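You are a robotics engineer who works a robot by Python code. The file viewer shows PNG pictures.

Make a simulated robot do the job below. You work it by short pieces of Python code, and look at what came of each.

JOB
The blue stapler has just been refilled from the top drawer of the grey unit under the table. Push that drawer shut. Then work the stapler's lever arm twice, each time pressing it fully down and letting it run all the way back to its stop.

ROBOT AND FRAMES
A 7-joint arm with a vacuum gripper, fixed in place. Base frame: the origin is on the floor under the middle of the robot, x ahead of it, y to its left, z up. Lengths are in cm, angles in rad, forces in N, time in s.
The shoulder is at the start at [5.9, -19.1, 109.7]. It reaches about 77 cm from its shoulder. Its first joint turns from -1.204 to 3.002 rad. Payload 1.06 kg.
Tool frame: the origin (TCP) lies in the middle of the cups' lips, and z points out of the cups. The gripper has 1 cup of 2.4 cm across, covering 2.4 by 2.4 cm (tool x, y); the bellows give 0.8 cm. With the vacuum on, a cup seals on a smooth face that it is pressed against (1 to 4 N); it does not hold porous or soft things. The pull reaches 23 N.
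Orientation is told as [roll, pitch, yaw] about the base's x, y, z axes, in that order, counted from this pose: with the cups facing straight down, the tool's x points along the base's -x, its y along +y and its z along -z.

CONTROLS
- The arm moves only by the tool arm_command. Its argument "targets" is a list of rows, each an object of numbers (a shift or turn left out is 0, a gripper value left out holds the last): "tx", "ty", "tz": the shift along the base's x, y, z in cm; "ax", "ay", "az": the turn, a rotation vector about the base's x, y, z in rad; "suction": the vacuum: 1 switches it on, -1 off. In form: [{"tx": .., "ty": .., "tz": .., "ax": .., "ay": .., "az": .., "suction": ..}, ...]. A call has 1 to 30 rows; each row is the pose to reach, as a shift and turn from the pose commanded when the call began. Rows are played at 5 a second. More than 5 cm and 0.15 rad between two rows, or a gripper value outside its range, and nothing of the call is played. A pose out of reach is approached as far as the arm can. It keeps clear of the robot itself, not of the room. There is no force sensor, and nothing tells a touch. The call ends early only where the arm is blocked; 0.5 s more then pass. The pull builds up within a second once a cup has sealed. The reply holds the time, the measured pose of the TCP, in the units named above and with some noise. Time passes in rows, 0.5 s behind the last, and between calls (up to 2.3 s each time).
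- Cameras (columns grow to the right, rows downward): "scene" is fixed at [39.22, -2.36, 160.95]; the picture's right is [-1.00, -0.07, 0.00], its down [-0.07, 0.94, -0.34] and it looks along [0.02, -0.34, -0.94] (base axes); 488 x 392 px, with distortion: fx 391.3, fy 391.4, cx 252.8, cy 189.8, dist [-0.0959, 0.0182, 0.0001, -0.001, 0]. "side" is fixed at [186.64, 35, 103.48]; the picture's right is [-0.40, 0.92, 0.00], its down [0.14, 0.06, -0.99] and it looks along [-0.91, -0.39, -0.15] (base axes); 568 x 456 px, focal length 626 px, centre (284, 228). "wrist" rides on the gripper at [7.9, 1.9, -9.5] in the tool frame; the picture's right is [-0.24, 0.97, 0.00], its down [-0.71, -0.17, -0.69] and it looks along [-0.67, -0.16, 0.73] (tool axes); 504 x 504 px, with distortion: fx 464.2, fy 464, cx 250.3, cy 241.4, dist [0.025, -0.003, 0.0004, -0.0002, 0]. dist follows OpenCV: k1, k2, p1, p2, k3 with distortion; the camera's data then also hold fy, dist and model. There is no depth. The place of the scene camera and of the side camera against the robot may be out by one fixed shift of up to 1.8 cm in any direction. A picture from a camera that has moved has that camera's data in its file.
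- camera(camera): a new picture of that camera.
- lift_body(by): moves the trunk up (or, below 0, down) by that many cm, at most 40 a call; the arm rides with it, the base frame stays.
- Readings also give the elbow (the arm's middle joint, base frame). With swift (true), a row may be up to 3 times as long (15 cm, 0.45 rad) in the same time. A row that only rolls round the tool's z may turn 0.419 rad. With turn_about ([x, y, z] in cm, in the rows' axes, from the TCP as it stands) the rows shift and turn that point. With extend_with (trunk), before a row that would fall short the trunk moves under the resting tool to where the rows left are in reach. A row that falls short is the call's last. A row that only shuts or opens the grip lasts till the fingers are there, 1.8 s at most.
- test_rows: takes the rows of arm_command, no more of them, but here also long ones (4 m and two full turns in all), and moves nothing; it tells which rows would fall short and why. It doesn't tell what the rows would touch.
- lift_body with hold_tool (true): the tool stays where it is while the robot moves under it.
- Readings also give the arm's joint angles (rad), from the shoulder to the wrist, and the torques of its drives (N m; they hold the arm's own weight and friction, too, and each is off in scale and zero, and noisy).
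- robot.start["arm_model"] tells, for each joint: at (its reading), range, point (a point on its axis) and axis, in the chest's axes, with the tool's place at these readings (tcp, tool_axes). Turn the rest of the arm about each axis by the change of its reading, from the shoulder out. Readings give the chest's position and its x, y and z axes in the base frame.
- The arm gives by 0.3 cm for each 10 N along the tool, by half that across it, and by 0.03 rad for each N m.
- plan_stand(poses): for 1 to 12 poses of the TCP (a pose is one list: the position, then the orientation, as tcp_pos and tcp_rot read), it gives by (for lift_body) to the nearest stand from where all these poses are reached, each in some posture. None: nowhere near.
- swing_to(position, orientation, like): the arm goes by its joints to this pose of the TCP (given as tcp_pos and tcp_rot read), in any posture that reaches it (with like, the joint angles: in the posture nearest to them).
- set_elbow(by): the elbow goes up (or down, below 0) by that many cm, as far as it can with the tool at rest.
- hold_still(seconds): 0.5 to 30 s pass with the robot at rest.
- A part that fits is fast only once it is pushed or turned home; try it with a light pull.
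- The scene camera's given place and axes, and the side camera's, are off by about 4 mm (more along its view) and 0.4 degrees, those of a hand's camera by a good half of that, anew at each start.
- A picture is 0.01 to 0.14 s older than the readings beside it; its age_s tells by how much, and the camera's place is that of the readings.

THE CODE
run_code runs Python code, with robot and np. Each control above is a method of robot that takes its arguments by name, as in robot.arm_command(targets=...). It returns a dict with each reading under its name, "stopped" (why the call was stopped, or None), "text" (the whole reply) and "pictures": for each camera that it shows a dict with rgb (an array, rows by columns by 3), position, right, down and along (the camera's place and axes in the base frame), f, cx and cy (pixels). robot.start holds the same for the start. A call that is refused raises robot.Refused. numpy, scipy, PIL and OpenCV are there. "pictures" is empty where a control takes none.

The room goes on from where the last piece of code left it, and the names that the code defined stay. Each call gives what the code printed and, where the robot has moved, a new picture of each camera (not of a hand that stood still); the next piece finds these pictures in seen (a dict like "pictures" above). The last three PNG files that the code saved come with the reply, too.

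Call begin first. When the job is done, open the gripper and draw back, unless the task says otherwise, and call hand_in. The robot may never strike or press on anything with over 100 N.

Request:
begin()

```text
The code runs in /workdir/runs/start0.
clock: 0.0
tcp_pos: [23.12, -32.47, 102.57]
tcp_rot: [0.0, 0.002, 0.0]
joint angles: [-0.466, 1.417, 1.428, 2.272, -1.306, 2.011, -2.527]
joint torques: [3.34, 5.39, 4.23, -1.2, 0.6, 0.06, 0.03]
elbow: [4.71, -49.68, 108.19]
trunk travel left (down, up): [-39.1, 10.2]
chest position: [4.08, 0.01, 110.52]
chest axes: [[0.8987, -0.0004, -0.4385], [0.0004, 1.0, 0.0], [0.4385, -0.0002, 0.8987]]
at 0 s; pictures: scene, wrist, side
```

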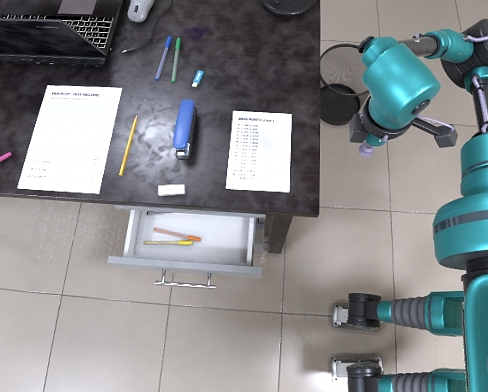

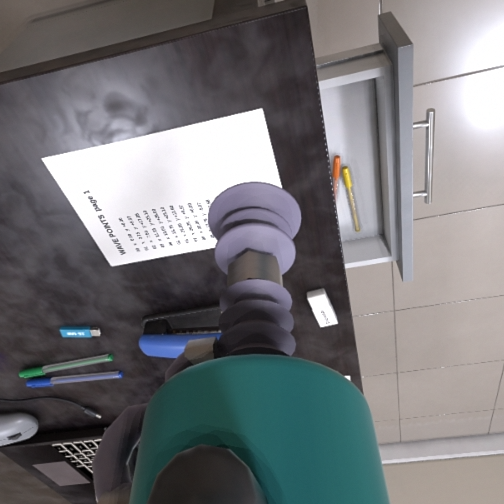

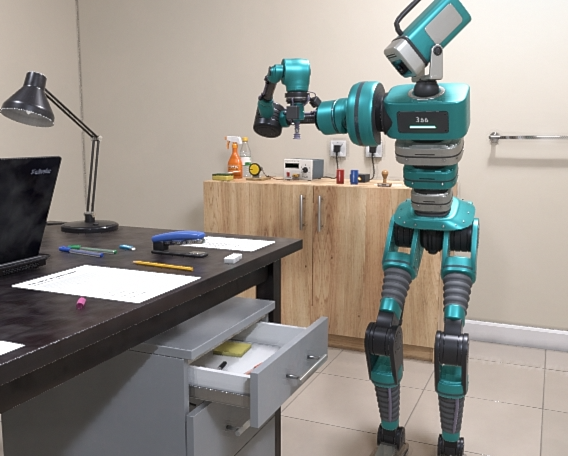

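```python
import cv2, json
from PIL import Image
S=robot.start
for k,v in S.items():
    if k not in('pictures','text'): print(k,v)
for k,p in S['pictures'].items():
    print(k,{a:b for a,b in p.items() if a!='rgb'})
def save(p,name,box=None,s=2):
    im=p['rgb'] if isinstance(p,dict) else p
    if box: im=im[box[1]:box[3],box[0]:box[2]]
    Image.fromarray(np.ascontiguousarray(im)).resize((int(im.shape[1]*s),int(im.shape[0]*s)),Image.BICUBIC).save(name)
P0=S['pictures']
save(P0['scene'],'a.png',(80,70,330,320),4)
save(P0['side'],'b.png',(110,200,360,456),4)
save(P0['wrist'],'c.png',None,2)
```

```text
stopped None
clock 0.0
tcp_pos [23.12, -32.47, 102.57]
tcp_rot [0.0, 0.002, 0.0]
joint angles [-0.466, 1.417, 1.428, 2.272, -1.306, 2.011, -2.527]
joint torques [3.34, 5.39, 4.23, -1.2, 0.6, 0.06, 0.03]
elbow [4.71, -49.68, 108.19]
trunk travel left (down, up) [-39.1, 10.2]
chest position [4.08, 0.01, 110.52]
chest axes [[0.8987, -0.0004, -0.4385], [0.0004, 1.0, 0.0], [0.4385, -0.0002, 0.8987]]
arm_model {'at': [-0.4667, 1.41756, 1.42716, 2.27207, -1.30533, 2.00992, -2.52654], 'range': [[-1.15192, 2.96706], [-0.40143, 2.56563], [-2.56563, 2.56563], [0.03491, 2.51327], [-2.86234, 2.86234], [-2.00713, 2.00713], [-3.00197, 3.00197]], 'point': [[2.0, -12.44, 0.0], [2.0, -19.14, 0.0], [1.38, -28.08, -1.23], [1.56, -49.38, -1.79], [6.72, -47.18, 5.71], [12.7, -32.44, 17.57], [15.11, -32.44, 12.63]], 'axis': [[0.0, -1.0, 0.0], [-0.8931, 0.0, 0.4499], [-0.0686, -0.9883, -0.1363], [-0.8202, -0.0218, 0.5716], [0.4782, 0.5223, 0.7061], [-0.5182, 0.8169, -0.2533], [0.4385, -0.0006, -0.8988]], 'slides': [False, False, False, False, False, False, False], 'tcp': [20.72, -32.45, 1.12], 'tool_axes': [[-0.8988, 0.0002, -0.4385], [0.0005, 1.0, -0.0004], [0.4385, -0.0006, -0.8988]]}
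scene {'position': array([ 39.22,  -2.36, 160.95]), 'right': array([-0.9975, -0.0708,  0.    ]), 'down': array([-0.0666,  0.9385, -0.3387]), 'along': array([ 0.024 , -0.3379, -0.9409]), 'f': 391.3, 'cx': 252.8, 'cy': 189.8, 'fy': 391.4, 'dist': array([-0.0959,  0.0182,  0.0001, -0.001 ,  0.    ]), 'model': 'radial', 'age_s': 0.043}
wrist {'position': array([ 15.44, -30.68, 111.93]), 'right': array([ 2.362e-01,  9.717e-01, -3.000e-04]), 'down': array([ 0.7077, -0.1718,  0.6853]), 'along': array([ 0.6659, -0.1621, -0.7282]), 'f': 464.2, 'cx': 250.3, 'cy': 241.4, 'fy': 464.0, 'dist': array([ 0.025 , -0.003 ,  0.0004, -0.0002,  0.    ]), 'model': 'radial', 'age_s': 0.054}
side {'position': array([186.64,  35.  , 103.48]), 'right': array([-0.3979,  0.9174,  0.    ]), 'down': array([ 0.1383,  0.06  , -0.9886]), 'along': array([-0.9069, -0.3934, -0.1508]), 'f': 626.4, 'cx': 284.0, 'cy': 228.0, 'age_s': 0.062}
at 0 s; pictures: a.png, b.png, c.png
```

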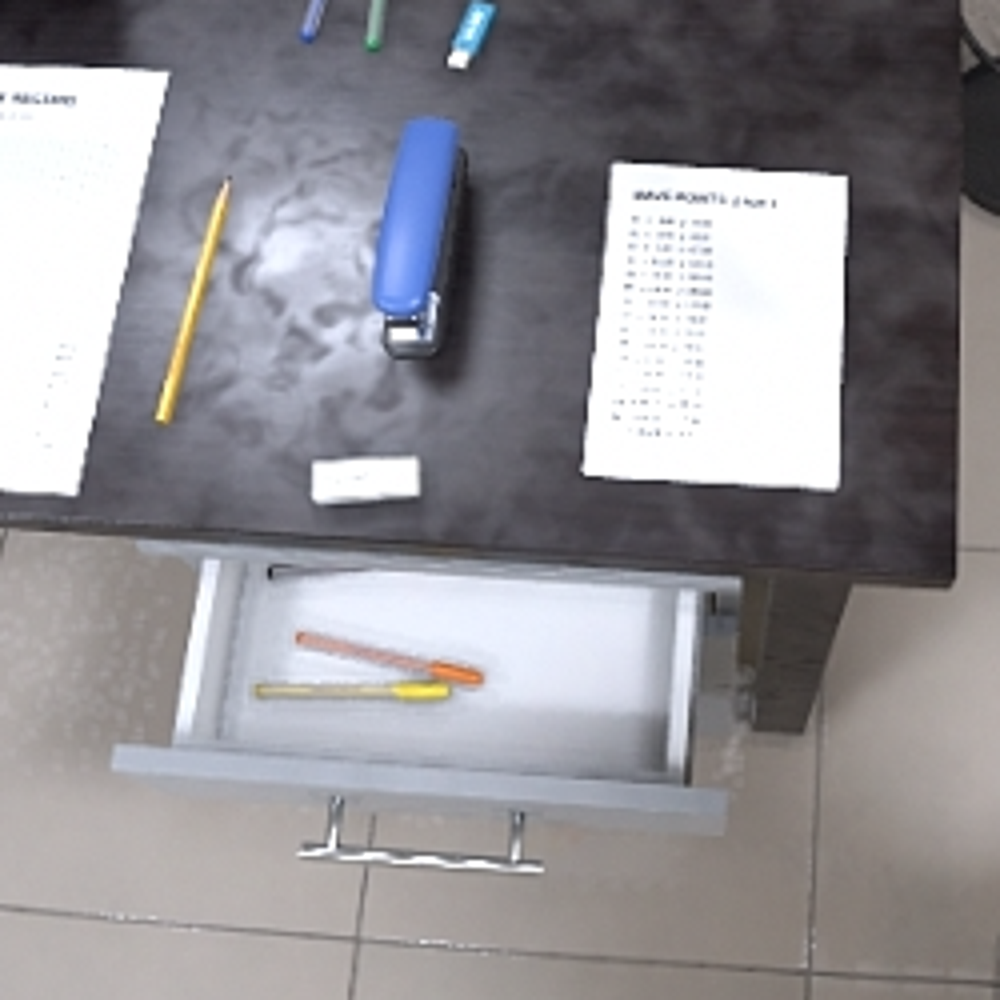

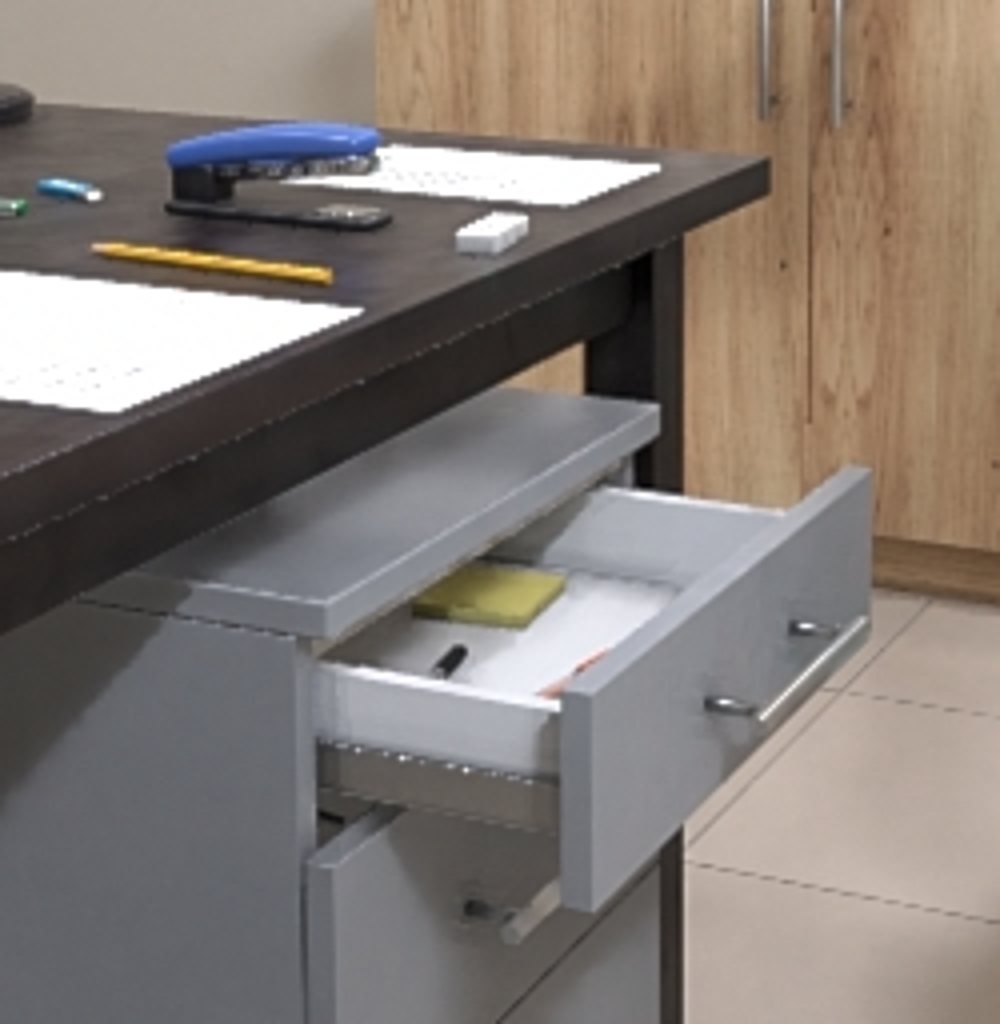

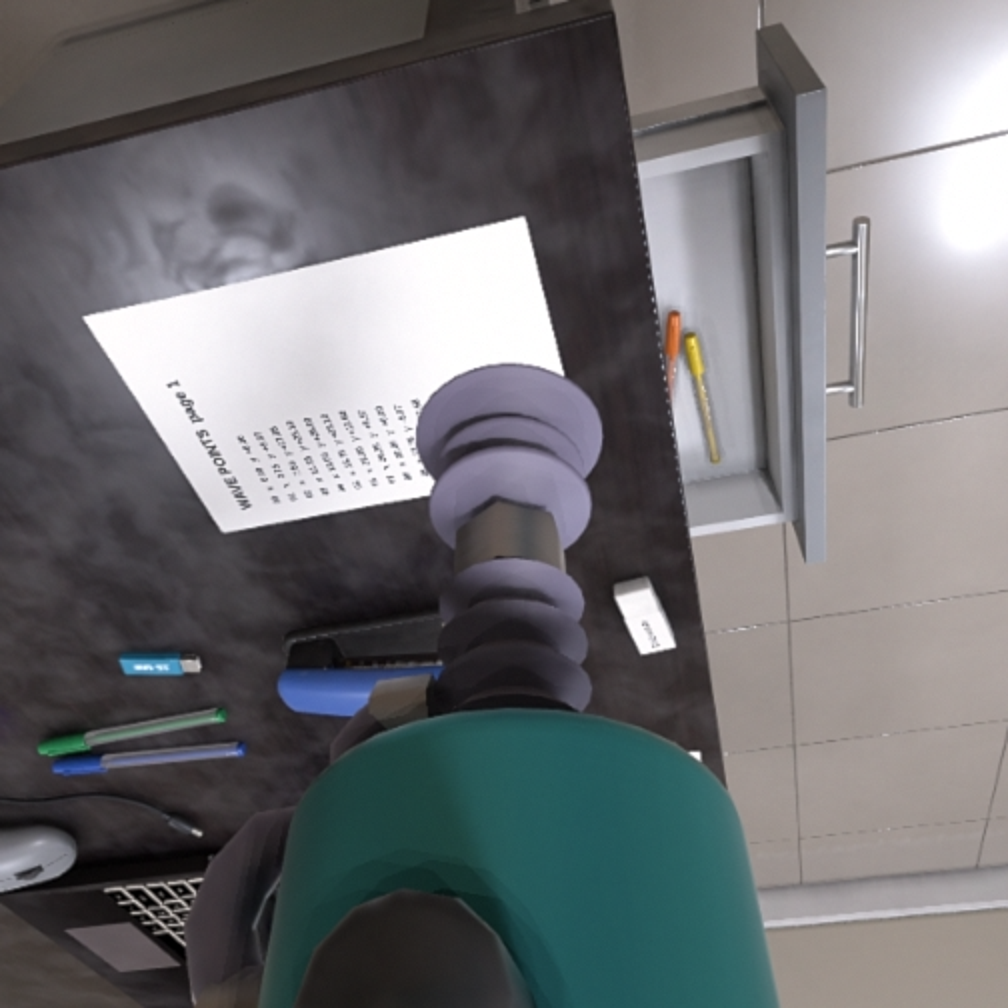

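```python
def KD(p):
    K=np.array([[p['f'],0,p['cx']],[0,p.get('fy',p['f']),p['cy']],[0,0,1.]])
    return K,np.array(p.get('dist',np.zeros(5)),float)
def Rc(p): return np.array([p['right'],p['down'],p['along']],float)
def ray(p,uv):
    K,D=KD(p)
    n=cv2.undistortPoints(np.array([[uv]],float),K,D)[0,0]
    d=Rc(p).T@np.array([n[0],n[1],1]); return np.array(p['position'],float),d/np.linalg.norm(d)
def proj(p,X):
    K,D=KD(p); X=np.atleast_2d(np.array(X,float))
    c=(X-p['position'])@Rc(p).T
    return cv2.projectPoints(c,np.zeros(3),np.zeros(3),K,D)[0][:,0].squeeze()
def tri(*obs):
    A=np.zeros((3,3));b=np.zeros(3);rs=[ray(p,uv) for p,uv in obs]
    for o,d in rs:
        M=np.eye(3)-np.outer(d,d);A+=M;b+=M@o
    X=np.linalg.solve(A,b)
    return X.round(2),[round(float(np.linalg.norm(np.cross(X-o,d))),2) for o,d in rs]
def onz(p,uv,z,ax=2):
    o,d=ray(p,uv);return (o+d*(z-o[ax])/d[ax]).round(2)
def px(u,v,off=(0,0),s=2): return ((u+.5)/s-.5+off[0],(v+.5)/s-.5+off[1])
a=lambda u,v:(P0['scene'],px(u,v,(80,70),4))
b=lambda u,v:(P0['side'],px(u,v,(110,200),4))
c=lambda u,v:(P0['wrist'],px(u,v,(0,0),2))
pts={'front top far':[a(112,770),b(590,697),c(825,560)],
'front top near':[a(725,815),b(868,470),c(826,88)],
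'table corner':[a(955,583),b(770,157),c(613,12)],
'handle far':[a(298,851),b(760,718),c(856,406)],
'handle near':[a(544,867),b(866,620),c(863,217)],
'paper near-front':[a(838,490),b(660,167),c(525,216)],
'paper far-front':[a(583,473),b(563,206)],
'paper near-back':[a(847,176),c(83,316)],
'paper far-back':[a(611,164),c(222,532)],
'unit top near':[a(740,578),b(660,404)],
'unit top far':[a(138,543),b(328,603)],
'stapler nose':[a(400,305),b(378,135)],
'stapler rear':[a(432,120),b(168,155),c(280,690)],
'usb':[a(457,65),b(100,197),c(200,663)],
'front bottom far':[b(590,910),c(825,560)],
}
for k,o in pts.items():
    print(k,tri(*o), [tri(o[i],o[j]) for i,j in((0,1),(0,2),(1,2))] if len(o)==3 else '')
```

```text
front top far (array([ 80.36, -16.94,  56.61]), [0.99, 0.33, 1.11]) [(array([ 79.83, -16.79,  55.99]), [0.34, 0.34]), (array([ 79.31, -17.01,  58.16]), [0.9, 0.9]), (array([ 81.37, -16.95,  56.74]), [0.51, 0.51])]
front top near (array([ 38.93, -16.96,  56.64]), [0.93, 0.25, 0.84]) [(array([ 38.19, -16.98,  56.14]), [0.35, 0.35]), (array([ 38.6 , -16.98,  58.12]), [0.78, 0.78]), (array([ 39.74, -17.01,  56.62]), [0.19, 0.19])]
table corner (array([ 26.57, -28.82,  74.27]), [0.85, 0.17, 0.78]) [(array([ 25.95, -28.77,  73.95]), [0.38, 0.38]), (array([ 26.46, -28.66,  75.24]), [0.77, 0.77]), (array([ 27.16, -28.98,  74.24]), [0.27, 0.27])]
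handle far (array([ 68.07, -13.02,  51.44]), [0.83, 0.32, 1.04]) [(array([ 67.51, -12.81,  50.98]), [0.19, 0.19]), (array([ 67.5 , -13.22,  52.63]), [0.86, 0.86]), (array([ 68.85, -13.06,  51.52]), [0.55, 0.55])]
handle near (array([ 50.99, -13.05,  51.21]), [0.79, 0.31, 0.9]) [(array([ 50.3, -13. ,  50.7]), [0.1, 0.1]), (array([ 50.5 , -13.27,  52.81]), [0.71, 0.71]), (array([ 51.82, -12.98,  51.21]), [0.38, 0.38])]
paper near-front (array([ 33.62, -33.93,  74.45]), [0.87, 0.32, 0.76]) [(array([ 32.98, -34.02,  73.97]), [0.4, 0.4]), (array([ 33.24, -33.5 ,  76.07]), [0.65, 0.65]), (array([ 34.36, -34.05,  74.37]), [0.21, 0.21])]
paper far-front (array([ 48.08, -33.97,  73.92]), [0.33, 0.33]) 
paper near-back (array([ 33.23, -53.59,  76.86]), [0.36, 0.36]) 
paper far-back (array([ 47.94, -54.  ,  76.11]), [0.51, 0.51]) 
unit top near (array([ 38.12, -32.2 ,  58.94]), [0.03, 0.03]) 
unit top far (array([ 79.89, -31.98,  58.72]), [0.2, 0.2]) 
stapler nose (array([ 58.93, -41.13,  79.68]), [0.03, 0.03]) 
stapler rear (array([ 59.69, -55.44,  77.87]), [0.74, 0.31, 0.73]) [(array([ 59.46, -55.48,  77.39]), [0.38, 0.38]), (array([ 58.87, -54.61,  79.08]), [0.52, 0.52]), (array([ 60.17, -55.65,  77.98]), [0.37, 0.37])]
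usb (array([ 59.24, -61.32,  74.96]), [0.55, 0.47, 0.88]) [(array([ 58.96, -61.39,  74.37]), [0.1, 0.1]), (array([ 58.41, -60.39,  76.47]), [0.45, 0.45]), (array([ 59.65, -61.44,  75.03]), [0.62, 0.62])]
front bottom far (array([ 89.07, -14.39,  49.84]), [1.54, 1.54])
at 0 s; pictures: none, as the robot has not moved
```

```python
from scipy.spatial.transform import Rotation as Ro
from scipy.optimize import least_squares
AM=S['arm_model']
R0=np.diag([-1.,1,-1])
def rpy2R(r): return Ro.from_euler('xyz',r).as_matrix()@R0
def R2rpy(R): return Ro.from_matrix(R@R0.T).as_euler('xyz')
def fk(q,cp,ca):
    C=np.array(ca).T; cp=np.array(cp)
    R=np.eye(3);t=np.zeros(3);P=[]
    for i in range(7):
        p=np.array(AM['point'][i]);ax=np.array(AM['axis'][i]);ax=ax/np.linalg.norm(ax)
        P.append(cp+C@(R@p+t))
        Ri=Ro.from_rotvec(ax*(q[i]-AM['at'][i])).as_matrix()
        t=t+R@(p-Ri@p);R=R@Ri
    return cp+C@(R@np.array(AM['tcp'])+t), C@R@np.array(AM['tool_axes']).T, np.array(P)
print(fk(S['joint angles'],S['chest position'],S['chest axes']))
for rot in ([-1.571,0,0],[-1.3,0,0],[-1.3,0,0.3],[-1.571,0,0.3],[-1.1,0,0.3]):
    try:
        r=robot.plan_stand(poses=[[45,y,52]+rot for y in (-11,-17,-25,-33)])
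        print(rot,r['text'])
    except Exception as e: print(rot,e)
print(robot.plan_stand(poses=[[59.5,-43,z,0,0,0] for z in (90,80,76)])['text'])
```

```text
(array([ 23.17588446, -32.47629278, 102.46112266]), array([[-1.00003295e+00,  1.08569273e-03,  9.50550149e-04],
       [ 1.05762236e-03,  9.99998654e-01, -1.44324821e-03],
       [-9.51892958e-04, -1.42515331e-03, -1.00003249e+00]]), array([[  5.872424  , -12.4308    , 109.643     ],
       [  5.869744  , -19.1308    , 109.643     ],
       [  4.76622058, -28.0695317 , 108.80566841],
       [  4.66365296, -49.36930195, 108.21828235],
       [ 12.58500267, -47.17871071, 112.70857949],
       [ 23.16343585, -32.45086582, 120.76148929],
       [ 23.16858244, -32.45550035, 115.26513066]]))
[-1.571, 0, 0] by: -30.0
[-1.3, 0, 0] by: -30.0
[-1.3, 0, 0.3] by: -30.0
[-1.571, 0, 0.3] by: -30.0
[-1.1, 0, 0.3] by: -30.0
by: None
at 0 s; pictures: scene, wrist, side
```

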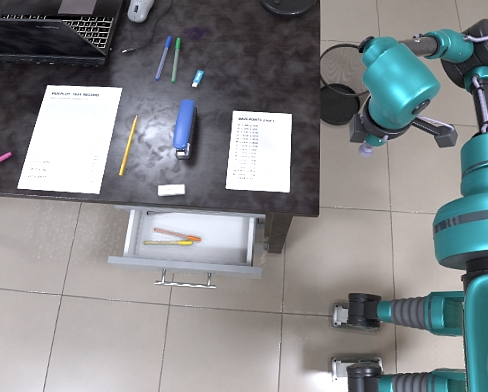

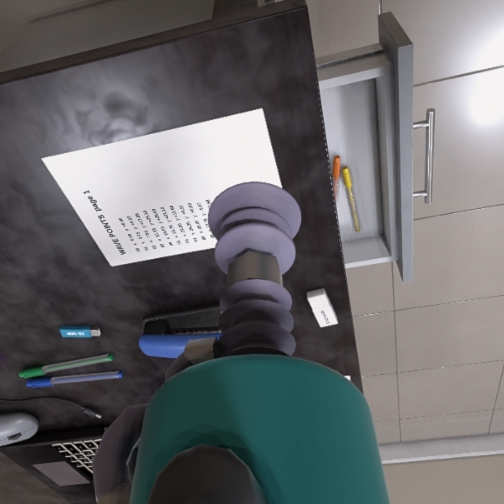

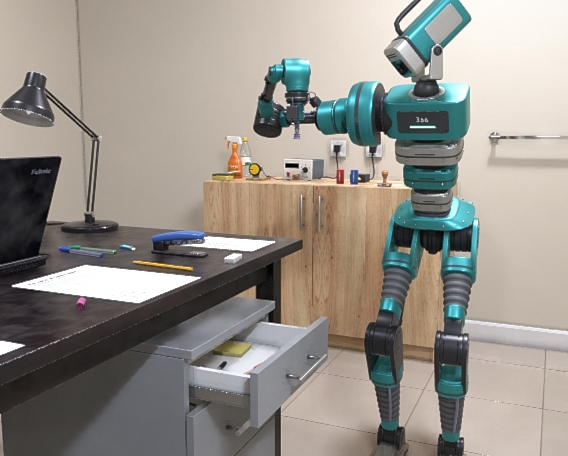

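```python
def Rz2(zdir,xhint):
    z=np.array(zdir,float);z/=np.linalg.norm(z)
    x=np.array(xhint,float);x-=z*(x@z);x/=np.linalg.norm(x)
    return np.array([x,np.cross(z,x),z]).T
for lean in (0,0.05,0.1,0.15,0.2,0.3,0.4):
    R=Rz2([np.sin(lean)*.92,-np.sin(lean)*.39,-np.cos(lean)],[-1,0,0])
    print(lean,[robot.plan_stand(poses=[[59.8,-43,z]+list(R2rpy(R)) for z in zs])['text'] for zs in ((84,80,76),(80,))])
for x in (43,45,48):
  for z in (52,54):
    for rot in ([-1.571,0,0],[-1.2,0,0.3],[-1.,0,0.5]):
        print(x,z,rot,robot.plan_stand(poses=[[x,y,z]+rot for y in (-13,-17,-25,-33)])['text'])
```

```text
0 ['by: None', 'by: -20.0']
0.05 ['by: -20.0', 'by: -20.0']
0.1 ['by: -20.0', 'by: -20.0']
0.15 ['by: -20.0', 'by: -20.0']
0.2 ['by: -20.0', 'by: -20.0']
0.3 ['by: -20.0', 'by: -20.0']
0.4 ['by: -20.0', 'by: -20.0']
43 52 [-1.571, 0, 0] by: -30.0
43 52 [-1.2, 0, 0.3] by: -20.0
43 52 [-1.0, 0, 0.5] by: -20.0
43 54 [-1.571, 0, 0] by: -30.0
43 54 [-1.2, 0, 0.3] by: -20.0
43 54 [-1.0, 0, 0.5] by: -20.0
45 52 [-1.571, 0, 0] by: -30.0
45 52 [-1.2, 0, 0.3] by: -30.0
45 52 [-1.0, 0, 0.5] by: -20.0
45 54 [-1.571, 0, 0] by: -30.0
45 54 [-1.2, 0, 0.3] by: -20.0
45 54 [-1.0, 0, 0.5] by: -20.0
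48 52 [-1.571, 0, 0] by: -30.0
48 52 [-1.2, 0, 0.3] by: -30.0
48 52 [-1.0, 0, 0.5] by: -20.0
48 54 [-1.571, 0, 0] by: -30.0
48 54 [-1.2, 0, 0.3] by: -30.0
48 54 [-1.0, 0, 0.5] by: -20.0
at 0 s; pictures: scene, wrist, side
```

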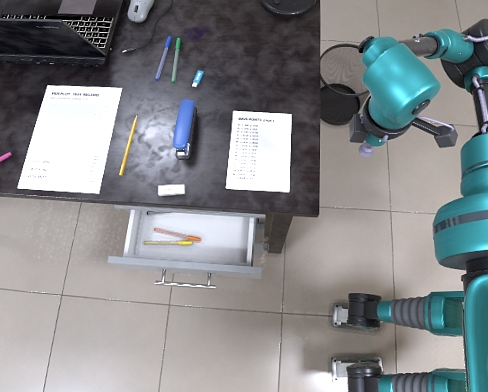

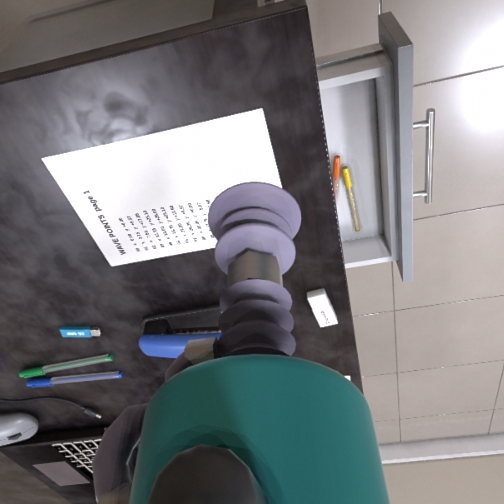

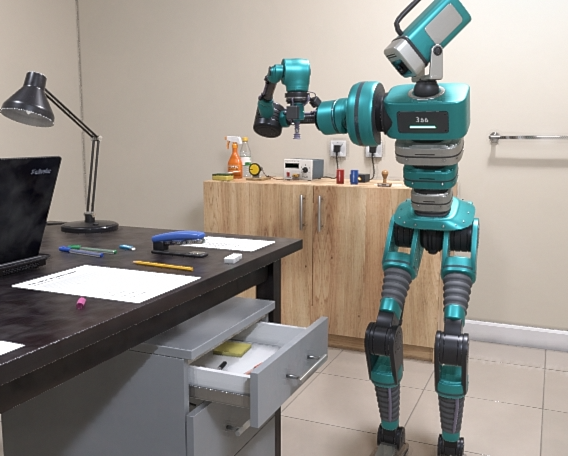

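```python
ST={'r':S,'p':np.array(S['tcp_pos']),'R':rpy2R(S['tcp_rot'])}
LOG=[]
def show(r):
    print('t',r['clock'],'pos',r['tcp_pos'],'rot',r['tcp_rot'],'stop',r['stopped'],'\n q',r['joint angles'],'\n tq',r['joint torques'],'elbow',r['elbow'],'chest',r['chest position'],r['chest axes'][0],r['trunk travel left (down, up)'])
def sync(r):
    ST['r']=r;ST['p']=np.array(r['tcp_pos'],float);ST['R']=rpy2R(r['tcp_rot']);LOG.append(r)
def mkrows(p,R=None,step=2.5,astep=0.08,suction=None):
    R=ST['R'] if R is None else R
    d=np.array(p,float)-ST['p'];rv=Ro.from_matrix(R@ST['R'].T).as_rotvec()
    n=int(max(1,np.ceil(np.linalg.norm(d)/step),np.ceil(np.linalg.norm(rv)/astep)))
    rows=[]
    for i in range(1,n+1):
        f=i/n;row=dict(zip(('tx','ty','tz','ax','ay','az'),map(float,list(d*f)+list(rv*f))))
        if suction is not None: row['suction']=suction
        rows.append(row)
    return rows
def go(p,R=None,step=2.5,astep=0.08,quiet=False,**kw):
    R=ST['R'] if R is None else R
    rows=mkrows(p,R,step,astep,kw.pop('suction',None));assert len(rows)<=30,len(rows)
    r=robot.arm_command(targets=rows,**kw)
    if r['stopped']: sync(r);print(r['text'])
    else: ST['r']=r;ST['p']=np.array(p,float);ST['R']=R;LOG.append(r)
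    if not quiet: show(r)
    return r
def test(p,R=None):
    print(robot.test_rows(targets=mkrows(p,R,4,.14))['text'])
test([42,-30,97],R0)
r=go([42,-30,97],R0)
P1=r['pictures'];print(P1.keys())
```

```text
every row is in reach
t 2.1 pos [42.07, -30.0, 96.77] rot [0.0, 0.003, 0.0] stop None 
 q [-0.651, 1.97, 1.176, 1.703, -1.395, 1.581, -2.644] 
 tq [10.84, 3.01, 6.02, -0.83, 0.57, -0.03, 0.07] elbow [19.07, -45.96, 114.28] chest [4.21, 0.06, 110.0] [0.8949, 0.0001, -0.4463] [-39.1, 10.2]
dict_keys([])
at 2 s; pictures: scene, wrist, side
```

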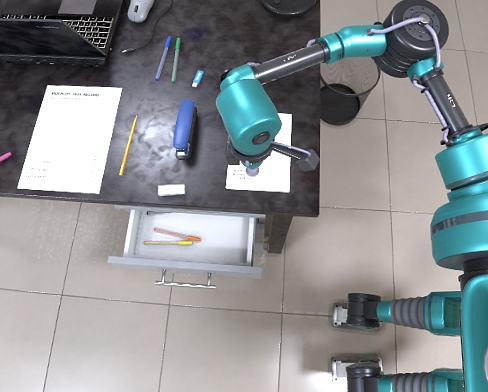

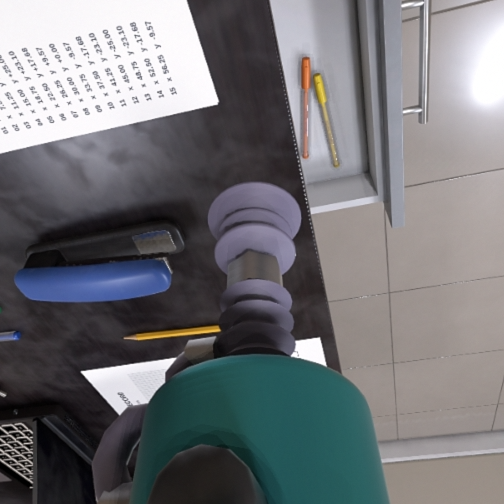

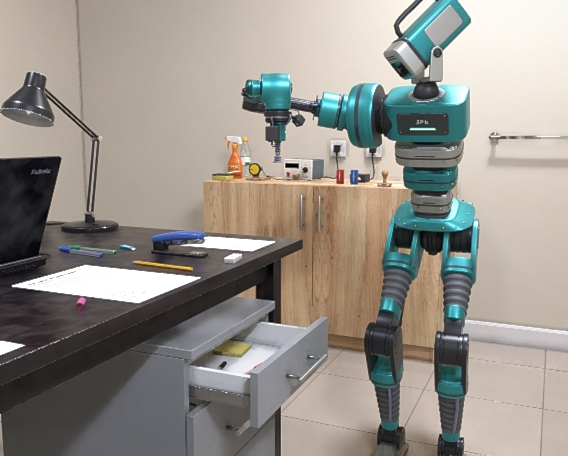

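```python
P1=dict(seen)
save(P1['wrist'],'a.png',None,2)
test([42,-8,92],R0)
r=go([42,-8,92],R0)
P2={'wrist':robot.camera(camera='wrist')['pictures']['wrist']}
save(P2['wrist'],'b.png',None,2)
```

```text
every row is in reach
t 5.2 pos [42.14, -7.84, 91.96] rot [0.0, 0.0, -0.001] stop None 
 q [-0.787, 2.56, 1.204, 1.728, -1.339, 1.347, -2.066] 
 tq [13.3, -0.26, 5.65, -1.28, 0.6, 0.05, 0.0] elbow [31.9, -33.24, 115.73] chest [4.33, -0.05, 109.35] [0.8904, 0.0, -0.4552] [-38.6, 10.7]
at 5 s; pictures: scene, wrist, side, a.png, b.png
```

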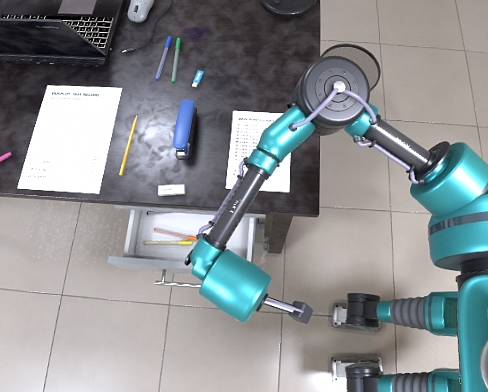

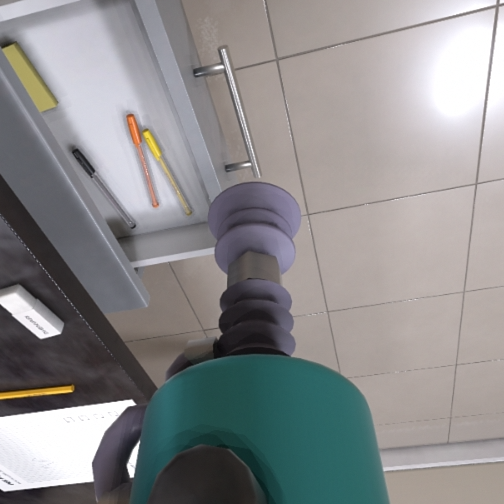

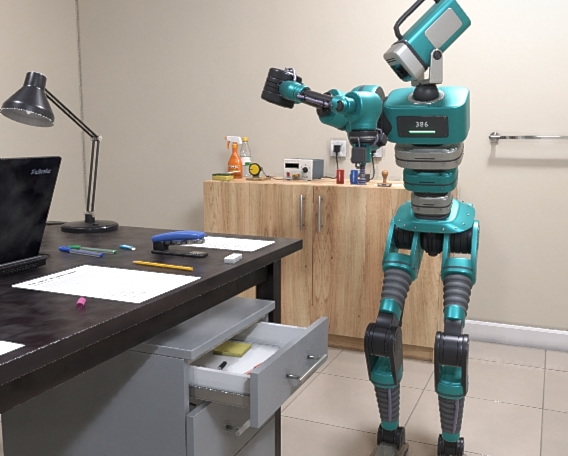

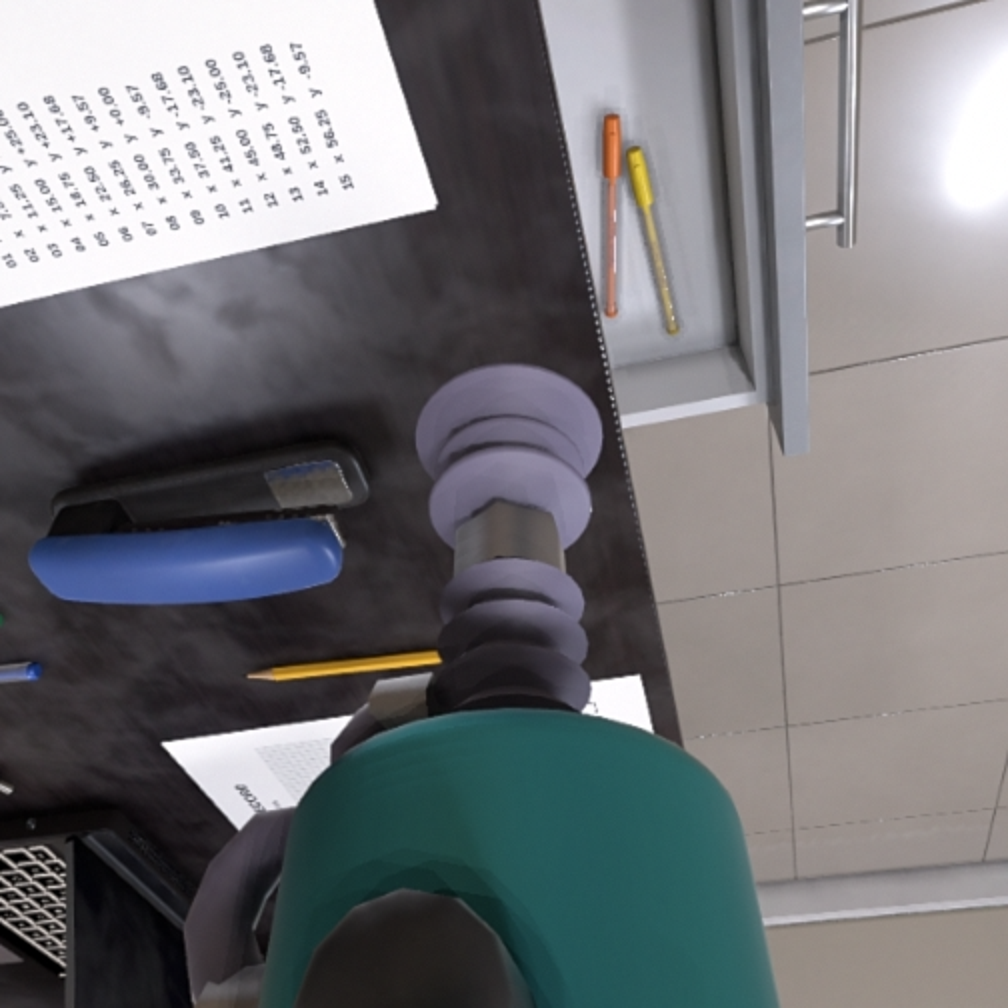

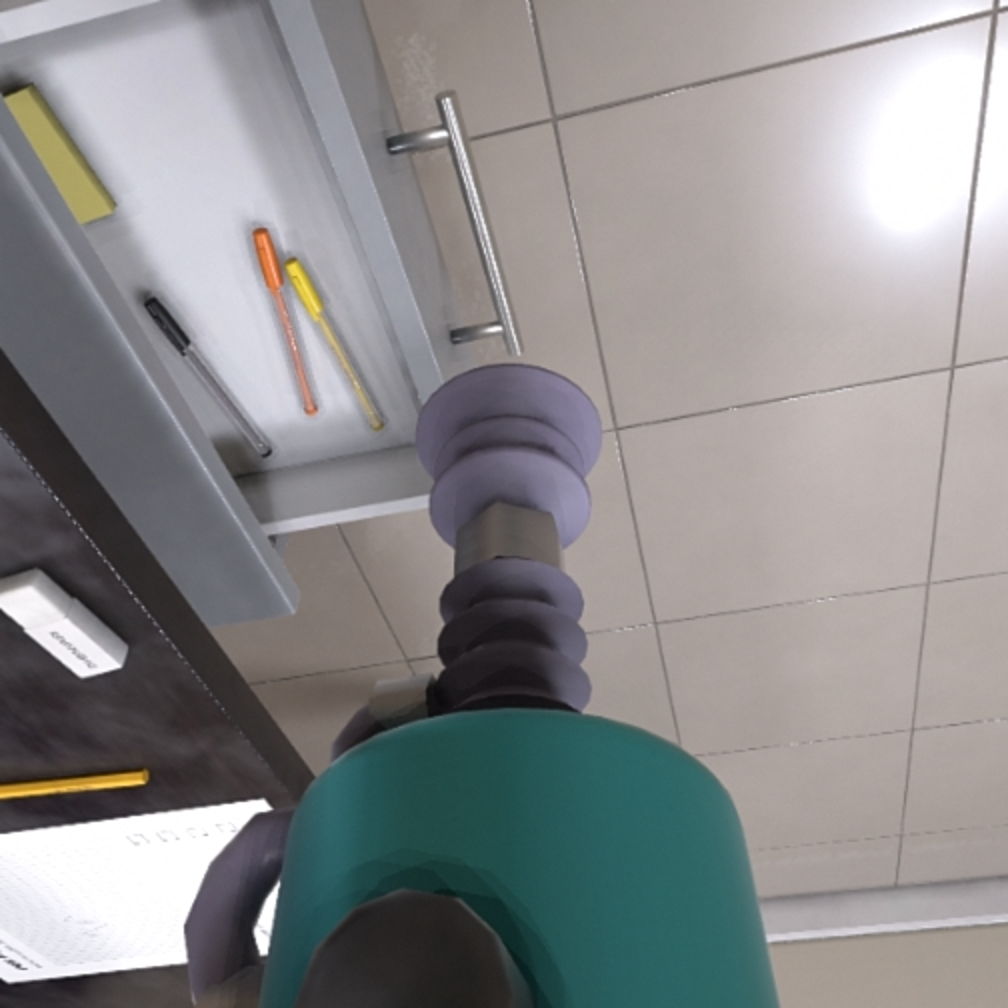

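```python
d=lambda u,v:(P1['wrist'],px(u,v))
e=lambda u,v:(P2['wrist'],px(u,v))
pts={'front top far':[a(112,770),b(590,697),c(825,560),d(808,452)],
'front top near':[a(725,815),b(868,470),c(826,88)],
'table corner':[a(955,583),b(770,157),c(613,12)],
'handle far':[a(298,851),b(760,718),c(856,406),d(847,246),e(515,353)],
'handle near':[a(544,867),b(866,620),c(863,217),e(446,93)],
'paper near-front':[a(838,490),b(660,167),c(525,216)],
'paper far-front':[a(583,473),b(563,206),d(437,206)],
'paper near-back':[a(847,176),c(83,316)],
'paper far-back':[a(611,164),c(222,532)],
'unit top near':[a(740,578),b(660,404)],
'unit top far':[a(138,543),b(328,603),e(293,612)],
'usb':[a(457,65),b(100,197),c(200,663)],
'pencil tip':[a(229,177),b(90,248),d(247,677)],
'pencil end':[a(163,422),b(333,276),e(149,777)],
'paper2 near-front':[a(77,495),b(364,310),d(640,675),e(266,798)],
'paper2 near-back':[a(170,72),d(161,742)],
'orange cap':[a(484,680),c(674,311),d(612,114),e(260,228)],
'yellow cap':[a(452,691),c(690,333),d(633,147),e(291,259)],
'yellow end':[a(256,691),c(716,462),d(674,333),e(379,429)],
'orange end':[a(296,637),d(611,316),e(312,414)],
}
def adj(p,x):
    q=dict(p)
    if p['cx']==250.3: # wrist: offsets in camera frame
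        R=Rc(p);q['position']=p['position']+R.T@x[15:18];R2=Ro.from_rotvec(x[18:21]).as_matrix()@R
    elif p['cx']==252.8:
        q['position']=p['position']+x[0:3]+x[3:6];R2=Ro.from_rotvec(x[6:9]).as_matrix()@Rc(p)
    else:
        q['position']=p['position']+x[0:3]+x[9:12];R2=Ro.from_rotvec(x[12:15]).as_matrix()@Rc(p)
    q['right'],q['down'],q['along']=R2
    return q
sig=np.array([1.]*3+[.35]*3+[.005]*3+[.35]*3+[.005]*3+[.2]*3+[.003]*3)
known=[]
def BA(pts,known):
    names=list(pts);X0=np.array([tri(*pts[k])[0] for k in names])
    def res(v):
        x=v[:21];X=v[21:].reshape(-1,3);o=[x/sig]
        for k,Xi in zip(names,X):
            for p,uv in pts[k]: o.append((proj(adj(p,x),Xi)-uv)/0.7)
        for Xi,p,uv in known: o.append((proj(adj(p,x),Xi)-uv)/0.7)
        return np.concatenate(o)
    s=least_squares(res,np.r_[np.zeros(21),X0.ravel()],loss='soft_l1')
    x=s.x[:21];print(x.round(3))
    for k,Xi in zip(names,s.x[21:].reshape(-1,3)):
        print(k,Xi.round(2),[round(float(np.linalg.norm(proj(adj(p,x),Xi)-uv)),1) for p,uv in pts[k]])
    for Xi,p,uv in known: print(Xi,proj(adj(p,x),Xi)-uv)
    return x
# the cup's lip centre in the wrist picture
CX=BA(pts,known)
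print(proj(adj(P0['side'],CX),S['tcp_pos']),proj(adj(P1['side'],CX),[42.07,-30,96.77]))
save(P0['side'],'a.png',(270,110,330,150),12);save(P1['side'],'b.png',(250,130,310,170),12)
```

```text
[ 0.591 -0.262  0.499  0.174 -0.118 -0.009 -0.001  0.004 -0.002 -0.097
  0.083  0.065 -0.001 -0.001 -0.004  0.004 -0.03  -0.004 -0.003 -0.006
  0.001]
front top far [ 80.93 -16.92  57.06] [0.8, 0.4, 0.3, 0.4]
front top near [ 39.36 -17.    57.12] [0.3, 0.7, 0.2]
table corner [ 26.98 -29.04  74.76] [1.5, 0.4, 0.3]
handle far [ 68.39 -13.13  51.86] [0.8, 0.5, 0.7, 0.5, 0.7]
handle near [ 51.49 -13.08  51.65] [0.8, 0.3, 0.4, 0.4]
paper near-front [ 34.05 -33.95  74.93] [0.5, 0.7, 0.0]
paper far-front [ 48.92 -33.85  74.79] [0.5, 1.1, 0.3]
paper near-back [ 34.2  -54.94  74.98] [0.2, 0.1]
paper far-back [ 49.23 -55.07  74.76] [0.3, 0.1]
unit top near [ 39.24 -32.22  59.9 ] [1.0, 1.0]
unit top far [ 80.78 -32.13  59.77] [0.1, 0.3, 0.2]
usb [ 59.75 -61.34  75.4 ] [0.5, 0.4, 0.1]
pencil tip [ 73.33 -51.88  75.51] [0.8, 0.3, 0.1]
pencil end [ 74.49 -35.14  75.46] [0.4, 0.1, 0.2]
paper2 near-front [ 79.04 -30.44  74.96] [0.2, 0.5, 0.2, 0.3]
paper2 near-back [ 78.97 -60.11  75.05] [0.1, 0.1]
orange cap [ 57.36 -26.51  49.6 ] [0.0, 0.3, 0.2, 0.0]
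yellow cap [ 59.72 -25.51  49.59] [0.4, 0.2, 0.2, 0.3]
yellow end [ 73.97 -24.52  49.75] [0.3, 0.5, 0.3, 0.0]
orange end [ 71.55 -28.71  49.71] [0.2, 0.3, 0.2]
[295.5049796  138.35618116] [276.09930524 162.25244446]
at 5 s; pictures: a.png, b.png
```

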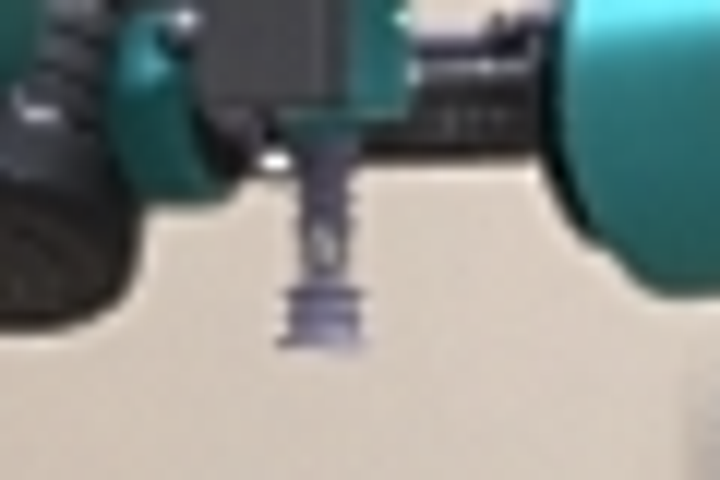

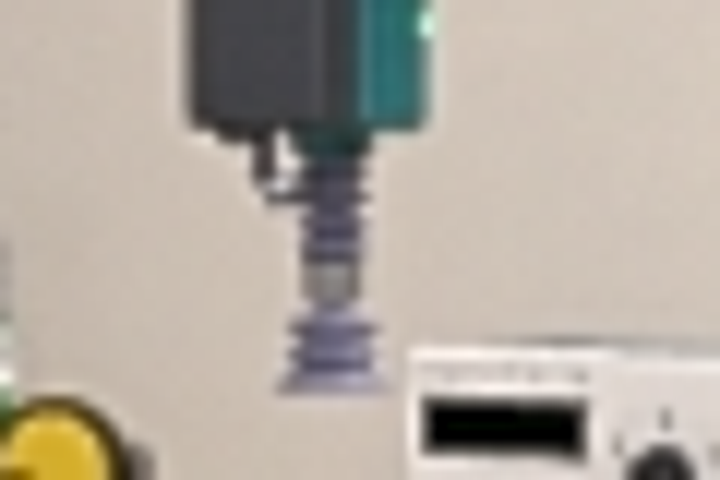

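```python
known=[(np.array(S['tcp_pos']),P0['side'],px(322,350,(270,110),12)),(np.array([42.07,-30,96.77]),P1['side'],px(332,393,(250,130),12))]
CX=BA(pts,known)
A=lambda p:adj(p,CX)
sd=A(P0['side'])
print('front bottom',onz(sd,b(590,910)[1],81,0), 'inner top',onz(sd,b(565,692)[1],81,0))
print('2nd drawer top outer',onz(sd,b(333,868)[1],81,0),'inner',onz(sd,b(308,862)[1],81,0),'carcass',onz(sd,b(316,740)[1],81,0))
print('table edge', onz(sd,b(0,478)[1],74.9), onz(sd,b(0,632)[1],-29,1), onz(sd,b(770,195)[1],-29,1))
for pose in ([45,-12,52,-1.571,0,0],[45,-12,53,-1.3,0,0.2]):
    test(pose[:3],rpy2R(pose[3:])) if False else None
    rv=Ro.from_matrix(rpy2R(pose[3:])@ST['R'].T).as_rotvec();dd=np.array(pose[:3])-ST['p']
    print(robot.test_rows(targets=[dict(zip(('tx','ty','tz','ax','ay','az'),map(float,list(dd)+list(rv))))])['text'])
```

```text
[ 0.667 -0.365  0.535  0.162 -0.114 -0.003 -0.001  0.004 -0.002 -0.081
  0.068  0.062 -0.001 -0.001 -0.003 -0.082  0.025  0.03  -0.002 -0.005
  0.002]
front top far [ 80.99 -17.05  57.08] [0.7, 0.4, 0.3, 0.4]
front top near [ 39.41 -17.14  57.16] [0.3, 0.8, 0.2]
table corner [ 27.03 -29.16  74.79] [1.5, 0.4, 0.2]
handle far [ 68.44 -13.26  51.89] [0.8, 0.5, 0.7, 0.4, 0.7]
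handle near [ 51.54 -13.21  51.68] [0.8, 0.3, 0.4, 0.4]
paper near-front [ 34.1  -34.07  74.96] [0.5, 0.9, 0.1]
paper far-front [ 48.97 -33.97  74.81] [0.6, 1.3, 0.3]
paper near-back [ 34.25 -55.07  75.  ] [0.2, 0.1]
paper far-back [ 49.29 -55.2   74.77] [0.3, 0.1]
unit top near [ 39.29 -32.36  59.93] [1.0, 0.9]
unit top far [ 80.84 -32.27  59.78] [0.1, 0.3, 0.2]
usb [ 59.84 -61.49  75.4 ] [0.4, 0.4, 0.1]
pencil tip [ 73.42 -52.03  75.5 ] [0.8, 0.3, 0.1]
pencil end [ 74.57 -35.29  75.47] [0.4, 0.1, 0.2]
paper2 near-front [ 79.11 -30.57  74.97] [0.2, 0.6, 0.3, 0.2]
paper2 near-back [ 79.04 -60.25  75.07] [0.1, 0.1]
orange cap [ 57.42 -26.64  49.62] [0.0, 0.4, 0.3, 0.0]
yellow cap [ 59.78 -25.64  49.61] [0.4, 0.2, 0.2, 0.3]
yellow end [ 74.03 -24.65  49.77] [0.3, 0.6, 0.3, 0.0]
orange end [ 71.6  -28.84  49.73] [0.3, 0.3, 0.2]
[ 23.12 -32.47 102.57] [-0.07077855 -0.17725075]
[ 42.07 -30.    96.77] [-0.28267021  0.11471682]
front bottom [ 81.   -17.26  45.84] inner top [ 81.   -18.52  57.09]
2nd drawer top outer [ 81.   -32.23  45.29] inner [ 81.   -33.76  45.34] carcass [ 81.   -33.06  52.22]
table edge [109.83 -29.05  74.9 ] [110.32 -29.    68.68] [ 27.32 -29.    72.24]
would fall short: row 1 (row 1: joint 2 at its end (1 is at the shoulder); short by 38.5 cm and 1.501 rad; the last pose is in reach with the trunk moved by -25.0 cm; with extend_with the robot looks for a place from which the rows are in reach)
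would fall short: row 1 (row 1: joint 1, 2 at its end (1 is at the shoulder); short by 36.8 cm and 1.239 rad; the last pose is in reach with the trunk moved by -15.0 cm; with extend_with the robot looks for a place from which the rows are in reach)
at 5 s; pictures: scene, wrist, side
```

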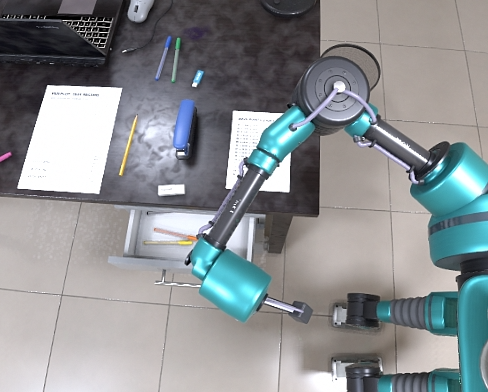

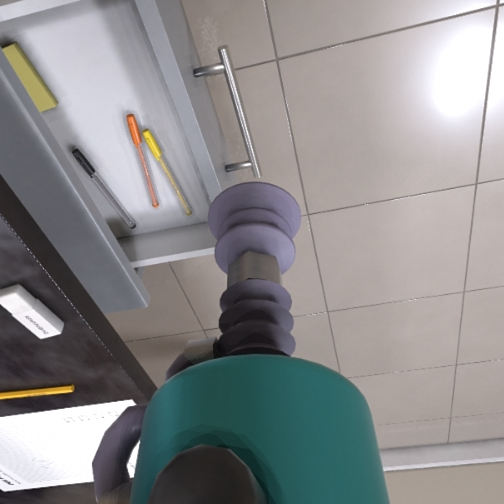

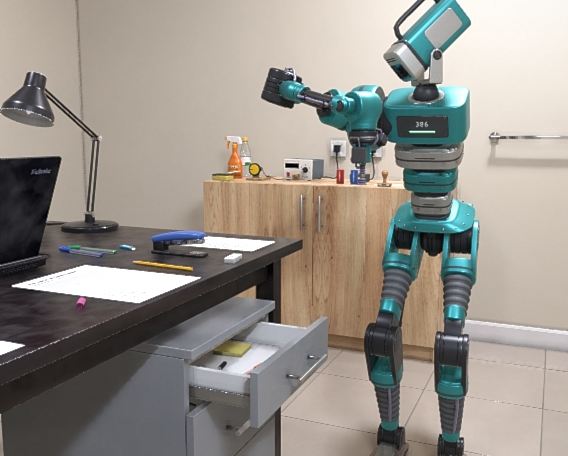

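```python
r=go([35,-12,95],R0)
r=robot.lift_body(by=-12);sync(r);show(r)
```

```text
t 7.1 pos [34.88, -11.92, 94.86] rot [0.0, 0.0, -0.001] stop None 
 q [-0.646, 2.356, 1.204, 2.054, -1.311, 1.396, -1.955] 
 tq [11.51, 0.96, 5.39, -1.4, 0.67, 0.08, 0.01] elbow [27.79, -38.72, 117.37] chest [4.52, -0.05, 109.28] [0.888, 0.0, -0.4597] [-38.0, 11.2]
t 9.1 pos [35.01, -11.93, 82.9] rot [0.0, 0.0, -0.002] stop None 
 q [-0.19, 2.466, 0.803, 2.138, -1.159, 1.105, -2.005] 
 tq [9.91, 2.01, 4.36, -2.13, 0.52, -0.03, 0.06] elbow [27.09, -36.28, 112.76] chest [6.56, -0.02, 98.08] [0.8182, 0.0, -0.575] [-26.0, 23.2]
at 9 s; pictures: scene, wrist, side
```

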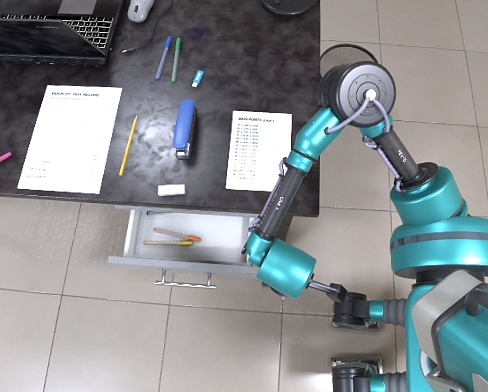

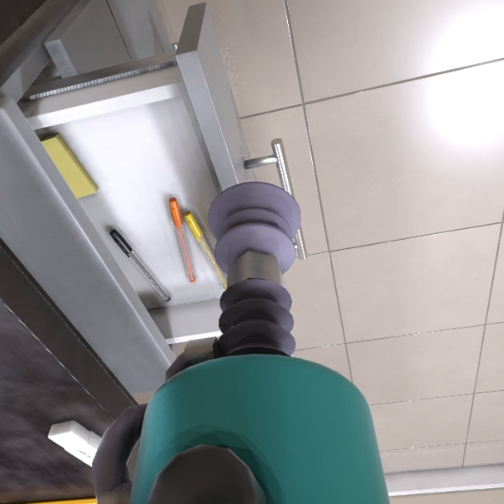

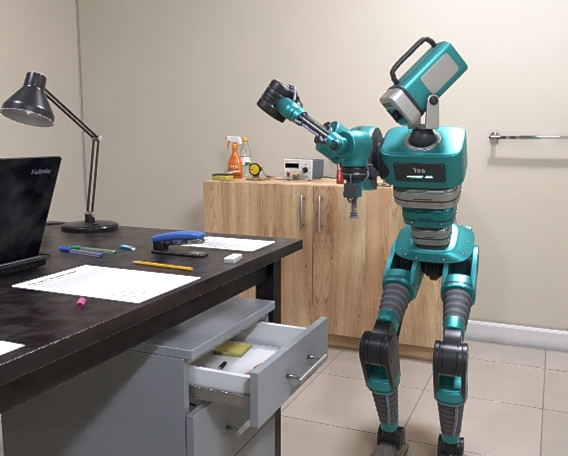

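```python
RNG=np.array(AM['range'])
def ik(p,R,cp,ca,q0,w=0.0,qref=None):
    def f(q):
        t,Rr,_=fk(q,cp,ca)
        o=[(t-p),30*Ro.from_matrix(Rr@R.T).as_rotvec()]
        if w: o.append(w*(q-(q0 if qref is None else qref)))
        return np.concatenate(o)
    s=least_squares(f,np.clip(q0,RNG[:,0]+.011,RNG[:,1]-.011),bounds=(RNG[:,0]+.01,RNG[:,1]-.01),max_nfev=60)
    return s.x,np.linalg.norm(s.fun[:6])
def chest(by):
    pit=0.477+(0.612-0.477)*by/12
    return [4.52+2.04*by/12,0,109.28-11.2*by/12],[[np.cos(pit),0,-np.sin(pit)],[0,1,0],[np.sin(pit),0,np.cos(pit)]]
rng=np.random.default_rng(0)
cp,ca=chest(30)
for pose in ([45,-13,52,-1.571,0,0],[45,-32.5,52,-1.571,0,0]):
    print(pose);out=[]
    for i in range(30):
        q,er=ik(np.array(pose[:3]),rpy2R(pose[3:]),cp,ca,rng.uniform(RNG[:,0],RNG[:,1]))
        if er<0.05: out.append((q,fk(q,cp,ca)[2][3]))
    for q,el in sorted(out,key=lambda t:t[0][0]): print(q.round(2),el.round(0))
```

```text
[45, -13, 52, -1.571, 0, 0]
[45, -32.5, 52, -1.571, 0, 0]
[ 0.92 -0.12 -0.02  1.41 -1.69 -1.61  0.05] [ 17. -16.  50.]
[ 0.92 -0.12 -0.02  1.41 -1.68 -1.61  0.05] [ 17. -16.  50.]
[ 0.95 -0.38  0.32  1.43 -2.01 -1.33  0.13] [17. -9. 52.]
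[ 0.96  0.23 -0.37  1.86  1.7   1.99  2.77] [ 18. -25.  51.]
[ 0.99  0.19 -0.42  1.41 -1.3  -1.95  0.08] [ 19. -24.  51.]
[ 1.    0.23 -0.47  1.42 -1.25 -1.99  0.09] [ 19. -25.  51.]
at 9 s; pictures: none, as the robot has not moved
```

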